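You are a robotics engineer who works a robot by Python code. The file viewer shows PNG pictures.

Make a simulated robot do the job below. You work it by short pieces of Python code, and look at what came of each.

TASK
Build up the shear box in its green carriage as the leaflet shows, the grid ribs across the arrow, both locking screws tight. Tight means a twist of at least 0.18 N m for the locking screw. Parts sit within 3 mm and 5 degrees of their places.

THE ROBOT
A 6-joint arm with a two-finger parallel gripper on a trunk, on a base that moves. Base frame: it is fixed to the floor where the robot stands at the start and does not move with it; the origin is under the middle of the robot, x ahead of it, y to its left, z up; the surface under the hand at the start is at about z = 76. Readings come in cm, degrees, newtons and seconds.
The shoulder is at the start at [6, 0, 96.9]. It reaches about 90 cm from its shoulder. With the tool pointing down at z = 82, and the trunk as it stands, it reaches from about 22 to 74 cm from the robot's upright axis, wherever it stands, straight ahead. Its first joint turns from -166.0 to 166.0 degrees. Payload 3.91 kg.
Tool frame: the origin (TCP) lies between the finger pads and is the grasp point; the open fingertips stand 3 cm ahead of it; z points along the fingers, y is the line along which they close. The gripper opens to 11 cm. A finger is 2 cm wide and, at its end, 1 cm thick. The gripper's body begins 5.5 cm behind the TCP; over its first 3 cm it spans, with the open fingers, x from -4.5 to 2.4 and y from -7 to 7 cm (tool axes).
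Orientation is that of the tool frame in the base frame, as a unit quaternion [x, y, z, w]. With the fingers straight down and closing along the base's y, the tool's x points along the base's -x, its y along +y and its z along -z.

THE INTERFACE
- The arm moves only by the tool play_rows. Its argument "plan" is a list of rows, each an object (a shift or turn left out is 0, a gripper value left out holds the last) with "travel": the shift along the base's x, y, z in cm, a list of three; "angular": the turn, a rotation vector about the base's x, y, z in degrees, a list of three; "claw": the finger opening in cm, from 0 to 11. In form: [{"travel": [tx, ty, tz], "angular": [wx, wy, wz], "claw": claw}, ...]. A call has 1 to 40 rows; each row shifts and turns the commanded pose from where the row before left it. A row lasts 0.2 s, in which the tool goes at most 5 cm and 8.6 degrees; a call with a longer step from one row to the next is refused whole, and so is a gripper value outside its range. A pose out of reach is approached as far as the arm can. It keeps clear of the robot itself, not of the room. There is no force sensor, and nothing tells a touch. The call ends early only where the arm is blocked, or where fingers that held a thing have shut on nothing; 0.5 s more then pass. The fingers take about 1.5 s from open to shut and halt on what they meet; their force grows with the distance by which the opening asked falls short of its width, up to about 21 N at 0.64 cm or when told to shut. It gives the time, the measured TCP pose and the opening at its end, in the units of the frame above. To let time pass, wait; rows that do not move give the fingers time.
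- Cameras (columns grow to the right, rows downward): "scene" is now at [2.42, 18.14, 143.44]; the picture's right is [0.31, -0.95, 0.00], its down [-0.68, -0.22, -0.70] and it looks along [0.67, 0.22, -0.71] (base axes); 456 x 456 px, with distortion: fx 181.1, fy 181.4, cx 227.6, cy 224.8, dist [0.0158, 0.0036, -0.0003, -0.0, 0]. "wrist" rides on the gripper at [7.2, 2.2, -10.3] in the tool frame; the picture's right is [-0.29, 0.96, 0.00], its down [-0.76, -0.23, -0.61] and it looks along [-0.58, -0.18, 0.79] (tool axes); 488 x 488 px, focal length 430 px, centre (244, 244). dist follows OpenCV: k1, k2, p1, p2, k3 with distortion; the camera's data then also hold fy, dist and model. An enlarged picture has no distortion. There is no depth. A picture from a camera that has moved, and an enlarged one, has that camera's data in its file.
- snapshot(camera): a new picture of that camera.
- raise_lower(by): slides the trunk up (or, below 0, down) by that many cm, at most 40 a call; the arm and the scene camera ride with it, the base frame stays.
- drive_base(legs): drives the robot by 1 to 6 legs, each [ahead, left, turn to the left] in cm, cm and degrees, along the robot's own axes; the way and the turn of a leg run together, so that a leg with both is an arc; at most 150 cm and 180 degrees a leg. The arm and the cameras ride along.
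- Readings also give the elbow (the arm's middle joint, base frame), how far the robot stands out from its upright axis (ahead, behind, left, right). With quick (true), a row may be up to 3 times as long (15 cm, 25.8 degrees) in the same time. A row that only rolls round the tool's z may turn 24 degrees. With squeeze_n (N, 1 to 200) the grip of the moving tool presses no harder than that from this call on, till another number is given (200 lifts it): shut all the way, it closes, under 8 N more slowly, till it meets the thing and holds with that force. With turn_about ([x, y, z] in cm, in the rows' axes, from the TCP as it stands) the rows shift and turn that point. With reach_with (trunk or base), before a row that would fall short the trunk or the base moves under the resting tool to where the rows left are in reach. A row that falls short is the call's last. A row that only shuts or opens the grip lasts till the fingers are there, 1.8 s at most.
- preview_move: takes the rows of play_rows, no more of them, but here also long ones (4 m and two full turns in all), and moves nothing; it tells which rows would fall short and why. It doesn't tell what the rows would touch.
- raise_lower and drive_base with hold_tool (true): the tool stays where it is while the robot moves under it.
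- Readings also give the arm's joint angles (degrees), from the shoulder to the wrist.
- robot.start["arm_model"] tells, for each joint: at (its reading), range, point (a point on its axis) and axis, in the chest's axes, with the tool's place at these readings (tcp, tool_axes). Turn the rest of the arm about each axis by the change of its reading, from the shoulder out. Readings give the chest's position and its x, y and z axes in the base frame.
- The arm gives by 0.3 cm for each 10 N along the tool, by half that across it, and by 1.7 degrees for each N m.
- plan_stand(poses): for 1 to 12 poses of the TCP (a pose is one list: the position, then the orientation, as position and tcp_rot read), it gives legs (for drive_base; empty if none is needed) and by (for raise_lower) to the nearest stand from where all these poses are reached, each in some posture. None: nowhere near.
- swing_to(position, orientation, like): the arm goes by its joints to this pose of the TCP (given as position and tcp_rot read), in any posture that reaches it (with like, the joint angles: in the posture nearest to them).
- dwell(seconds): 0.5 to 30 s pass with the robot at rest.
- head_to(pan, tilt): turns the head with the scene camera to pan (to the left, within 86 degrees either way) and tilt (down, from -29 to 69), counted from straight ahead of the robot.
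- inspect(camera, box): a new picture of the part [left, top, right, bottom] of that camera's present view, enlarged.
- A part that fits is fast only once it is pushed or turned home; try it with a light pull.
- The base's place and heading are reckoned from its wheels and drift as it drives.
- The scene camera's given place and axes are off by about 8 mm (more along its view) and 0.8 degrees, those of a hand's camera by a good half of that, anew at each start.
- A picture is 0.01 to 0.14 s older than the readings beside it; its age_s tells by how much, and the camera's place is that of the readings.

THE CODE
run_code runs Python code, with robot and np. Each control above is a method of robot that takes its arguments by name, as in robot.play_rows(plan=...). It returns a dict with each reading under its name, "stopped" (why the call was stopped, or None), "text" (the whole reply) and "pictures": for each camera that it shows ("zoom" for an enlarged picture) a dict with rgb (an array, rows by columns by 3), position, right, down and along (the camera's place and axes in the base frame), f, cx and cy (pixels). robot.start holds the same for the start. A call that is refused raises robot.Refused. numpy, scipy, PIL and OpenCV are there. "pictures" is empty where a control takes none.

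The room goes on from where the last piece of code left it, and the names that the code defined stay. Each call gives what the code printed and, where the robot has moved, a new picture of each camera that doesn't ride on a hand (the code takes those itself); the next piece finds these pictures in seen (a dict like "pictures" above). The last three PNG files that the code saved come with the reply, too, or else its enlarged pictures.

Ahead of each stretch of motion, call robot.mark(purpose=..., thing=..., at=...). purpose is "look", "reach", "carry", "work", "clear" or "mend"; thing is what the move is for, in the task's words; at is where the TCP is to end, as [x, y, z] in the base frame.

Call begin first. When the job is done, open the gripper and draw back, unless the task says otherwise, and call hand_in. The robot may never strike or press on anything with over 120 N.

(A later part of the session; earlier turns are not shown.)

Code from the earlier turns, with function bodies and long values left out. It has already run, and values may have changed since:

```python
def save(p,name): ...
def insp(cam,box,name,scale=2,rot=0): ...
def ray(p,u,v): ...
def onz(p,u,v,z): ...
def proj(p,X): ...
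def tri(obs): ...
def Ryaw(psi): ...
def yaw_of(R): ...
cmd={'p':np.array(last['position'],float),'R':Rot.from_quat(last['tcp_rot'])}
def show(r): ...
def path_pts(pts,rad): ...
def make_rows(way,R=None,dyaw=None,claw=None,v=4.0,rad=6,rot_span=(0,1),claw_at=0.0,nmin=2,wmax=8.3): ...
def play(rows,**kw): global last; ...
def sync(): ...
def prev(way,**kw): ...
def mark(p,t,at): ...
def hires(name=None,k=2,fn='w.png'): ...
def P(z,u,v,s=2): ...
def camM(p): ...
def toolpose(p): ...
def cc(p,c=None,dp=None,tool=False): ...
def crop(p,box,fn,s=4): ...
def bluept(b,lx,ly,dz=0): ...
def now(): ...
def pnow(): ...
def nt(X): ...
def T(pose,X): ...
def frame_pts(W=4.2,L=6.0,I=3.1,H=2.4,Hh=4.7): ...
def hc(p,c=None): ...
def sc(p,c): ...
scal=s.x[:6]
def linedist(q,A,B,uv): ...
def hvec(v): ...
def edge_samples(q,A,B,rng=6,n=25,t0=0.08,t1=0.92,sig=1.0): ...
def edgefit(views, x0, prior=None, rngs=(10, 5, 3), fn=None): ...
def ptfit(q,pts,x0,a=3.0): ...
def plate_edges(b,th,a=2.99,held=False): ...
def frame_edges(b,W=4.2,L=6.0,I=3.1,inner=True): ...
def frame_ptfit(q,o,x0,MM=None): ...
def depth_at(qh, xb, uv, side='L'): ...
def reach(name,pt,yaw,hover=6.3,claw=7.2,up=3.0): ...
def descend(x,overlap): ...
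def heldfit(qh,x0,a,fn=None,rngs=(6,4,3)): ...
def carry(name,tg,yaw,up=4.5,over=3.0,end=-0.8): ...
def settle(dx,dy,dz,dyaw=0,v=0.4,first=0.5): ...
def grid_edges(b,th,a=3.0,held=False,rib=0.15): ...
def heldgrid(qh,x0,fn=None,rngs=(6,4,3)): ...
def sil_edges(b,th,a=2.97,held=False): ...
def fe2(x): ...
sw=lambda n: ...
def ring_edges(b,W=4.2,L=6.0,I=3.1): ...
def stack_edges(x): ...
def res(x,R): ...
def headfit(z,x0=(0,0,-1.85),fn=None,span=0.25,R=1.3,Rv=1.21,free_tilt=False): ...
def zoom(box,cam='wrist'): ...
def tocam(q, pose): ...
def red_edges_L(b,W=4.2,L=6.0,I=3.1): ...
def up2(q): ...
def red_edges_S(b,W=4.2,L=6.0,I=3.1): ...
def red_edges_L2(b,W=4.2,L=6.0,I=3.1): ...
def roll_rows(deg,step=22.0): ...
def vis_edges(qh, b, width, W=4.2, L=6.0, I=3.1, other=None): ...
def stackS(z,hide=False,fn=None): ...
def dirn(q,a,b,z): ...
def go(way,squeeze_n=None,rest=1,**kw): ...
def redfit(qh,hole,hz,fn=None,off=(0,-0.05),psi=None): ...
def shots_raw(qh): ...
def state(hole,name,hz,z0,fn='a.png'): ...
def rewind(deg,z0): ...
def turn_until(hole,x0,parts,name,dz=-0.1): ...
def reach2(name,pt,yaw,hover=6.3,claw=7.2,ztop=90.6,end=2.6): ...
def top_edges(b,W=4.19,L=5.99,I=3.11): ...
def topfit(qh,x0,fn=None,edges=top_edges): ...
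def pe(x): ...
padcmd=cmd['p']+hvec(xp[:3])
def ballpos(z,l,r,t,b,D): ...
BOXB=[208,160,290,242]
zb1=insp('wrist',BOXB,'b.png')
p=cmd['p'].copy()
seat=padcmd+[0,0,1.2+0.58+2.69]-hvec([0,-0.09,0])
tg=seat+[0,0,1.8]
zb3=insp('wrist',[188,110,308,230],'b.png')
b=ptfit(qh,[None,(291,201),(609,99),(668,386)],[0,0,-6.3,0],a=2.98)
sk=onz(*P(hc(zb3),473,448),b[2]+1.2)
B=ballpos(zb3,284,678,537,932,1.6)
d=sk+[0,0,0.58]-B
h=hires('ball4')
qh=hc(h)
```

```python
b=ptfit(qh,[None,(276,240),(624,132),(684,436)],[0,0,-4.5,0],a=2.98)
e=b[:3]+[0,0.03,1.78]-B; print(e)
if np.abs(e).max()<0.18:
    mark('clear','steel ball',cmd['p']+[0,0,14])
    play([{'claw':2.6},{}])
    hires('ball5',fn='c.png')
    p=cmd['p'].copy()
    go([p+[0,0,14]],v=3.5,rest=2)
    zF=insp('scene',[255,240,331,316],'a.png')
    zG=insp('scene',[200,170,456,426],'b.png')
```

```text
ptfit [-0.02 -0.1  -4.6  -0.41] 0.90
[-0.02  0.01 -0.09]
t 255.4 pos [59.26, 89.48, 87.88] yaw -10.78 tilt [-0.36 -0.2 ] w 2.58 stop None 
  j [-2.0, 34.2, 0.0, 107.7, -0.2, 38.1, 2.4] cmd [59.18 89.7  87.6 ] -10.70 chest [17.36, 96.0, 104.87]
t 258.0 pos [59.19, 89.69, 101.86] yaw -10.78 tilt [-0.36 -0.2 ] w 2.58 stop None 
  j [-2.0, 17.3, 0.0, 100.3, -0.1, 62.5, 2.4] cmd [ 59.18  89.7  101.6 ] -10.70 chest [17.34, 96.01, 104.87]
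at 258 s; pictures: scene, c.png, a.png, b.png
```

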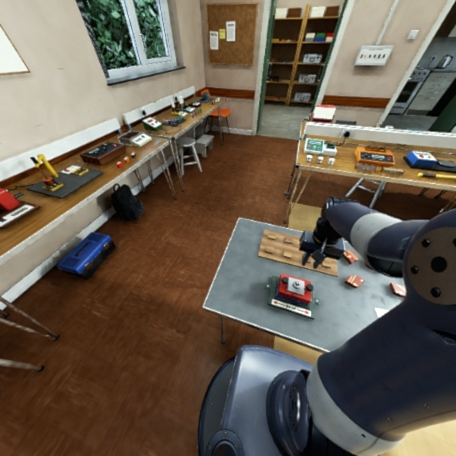

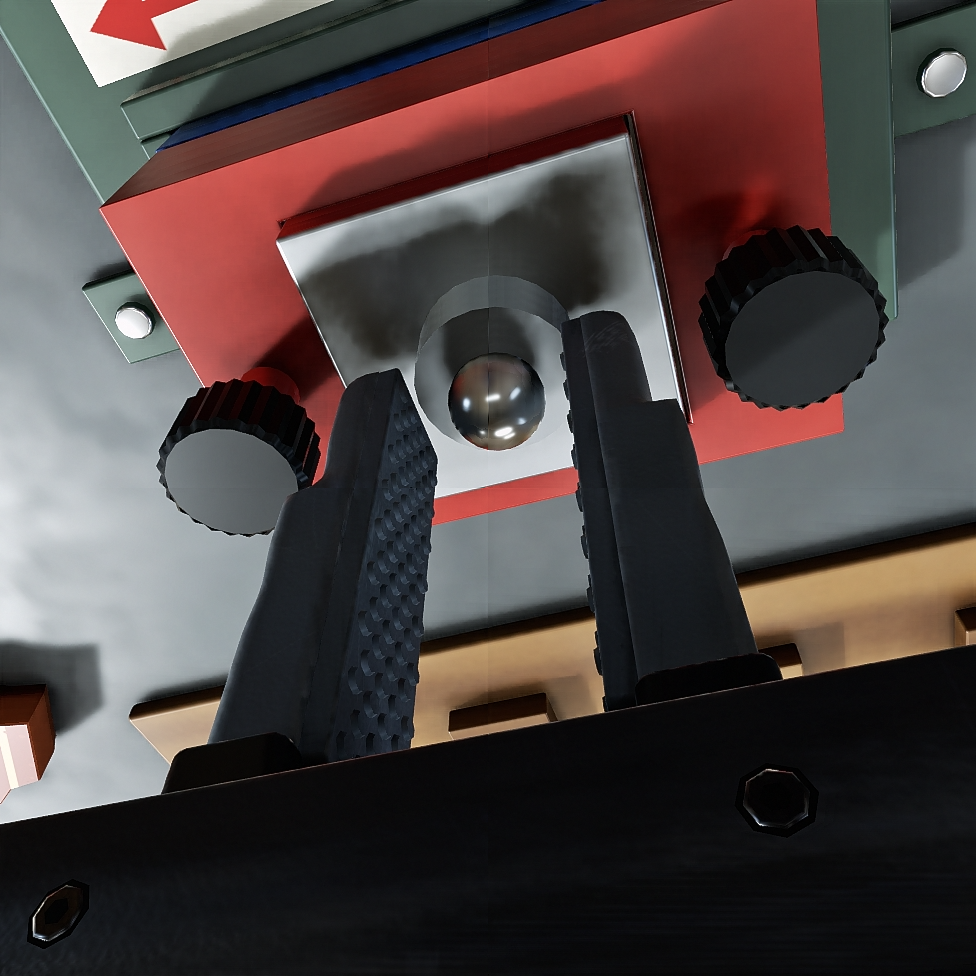

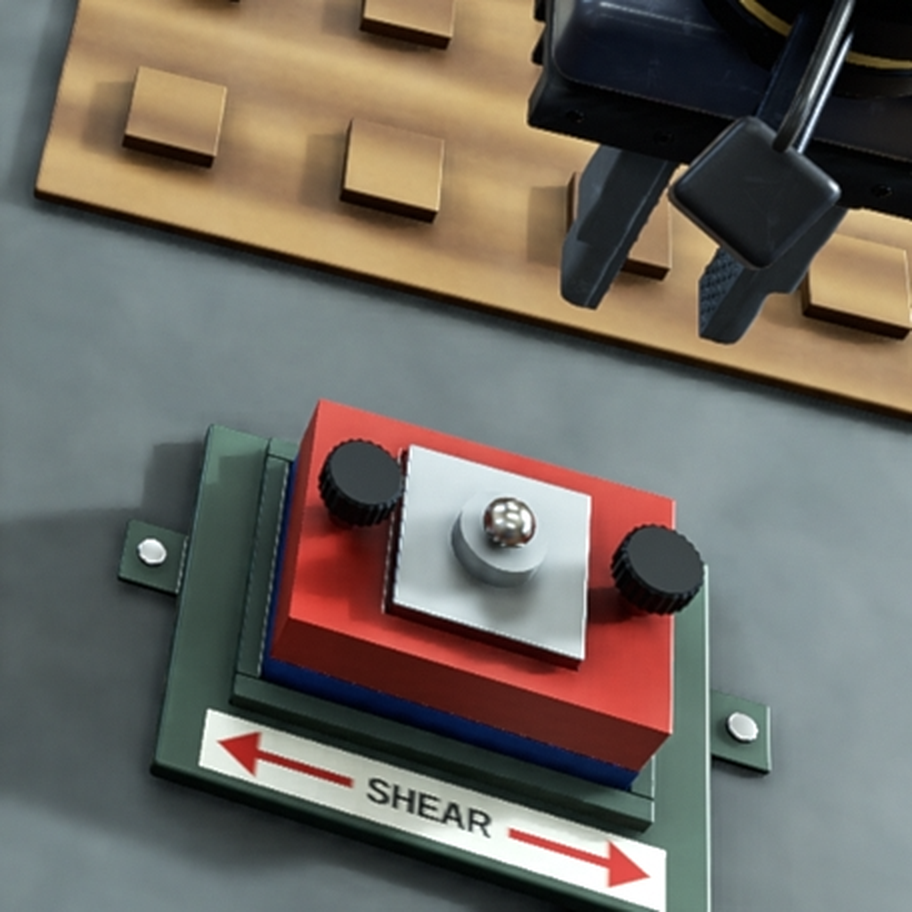

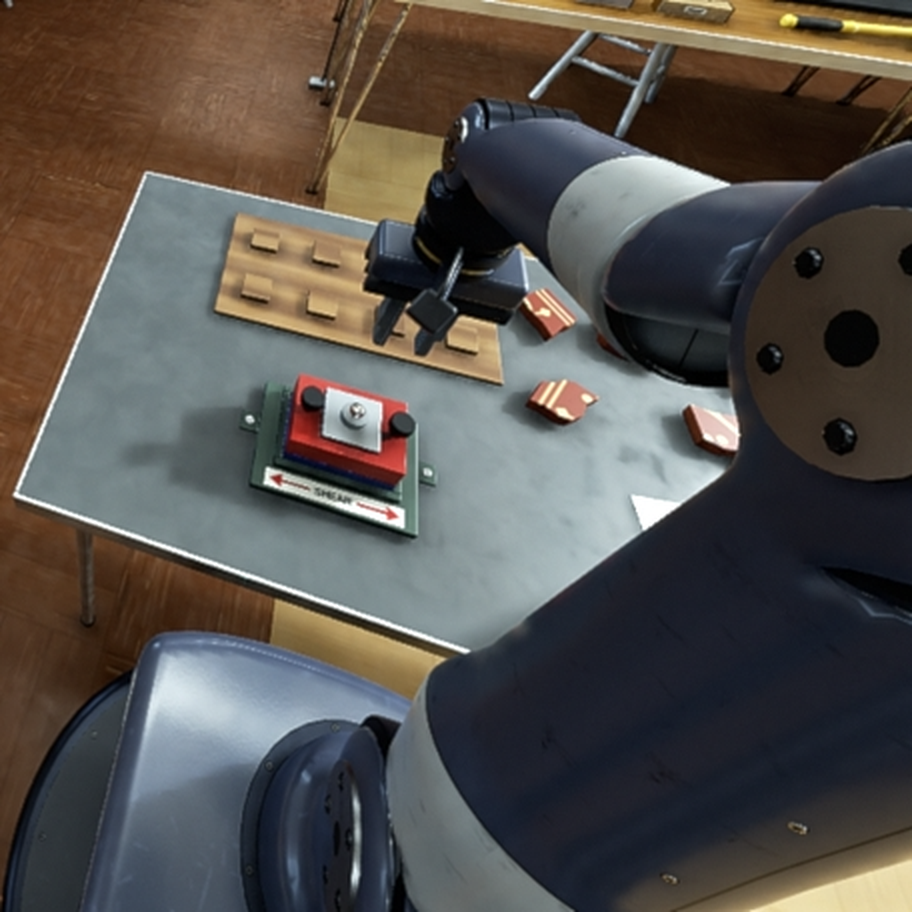

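```python
print('leaflet corner',onz(*P(sc(zG,scal),631,495),76.1),'was [57.56 57.18]')
tg=cmd['p']+[-3,0.6,5]
mark('clear','shear box',tg)
go([tg],claw=11,squeeze_n=200,v=2.0,rest=5)
zF=insp('scene',[255,245,331,321],'a.png')
```

```text
leaflet corner [57.63 57.19 76.1 ] was [57.56 57.18]
t 260.1 pos [56.19, 90.18, 106.79] yaw -10.91 tilt [-0.02 -0.23] w 11.0 stop None 
  j [-2.3, 8.7, 0.0, 100.8, -0.2, 70.4, 2.7] cmd [ 56.18  90.3  106.6 ] -10.70 chest [17.32, 96.01, 104.87]
at 260 s; pictures: scene, a.png
```

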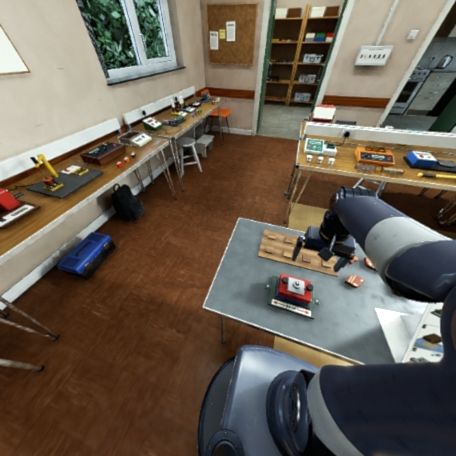

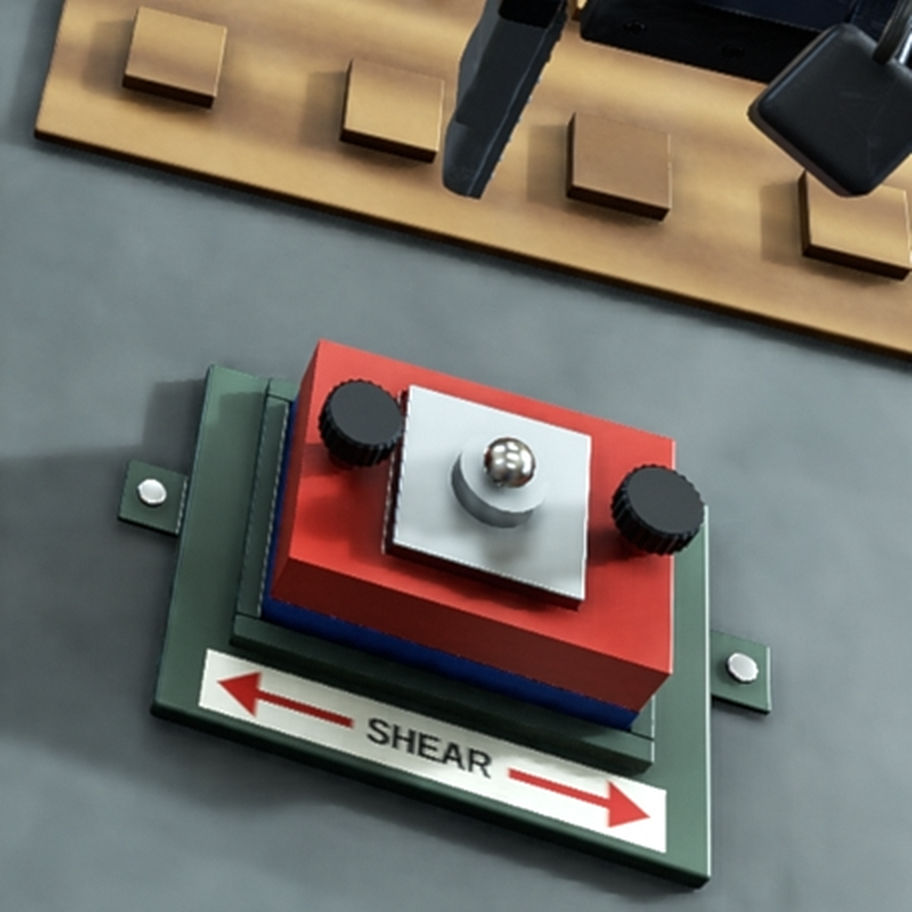

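Request:
hand_in()

```text
Handed in.
```

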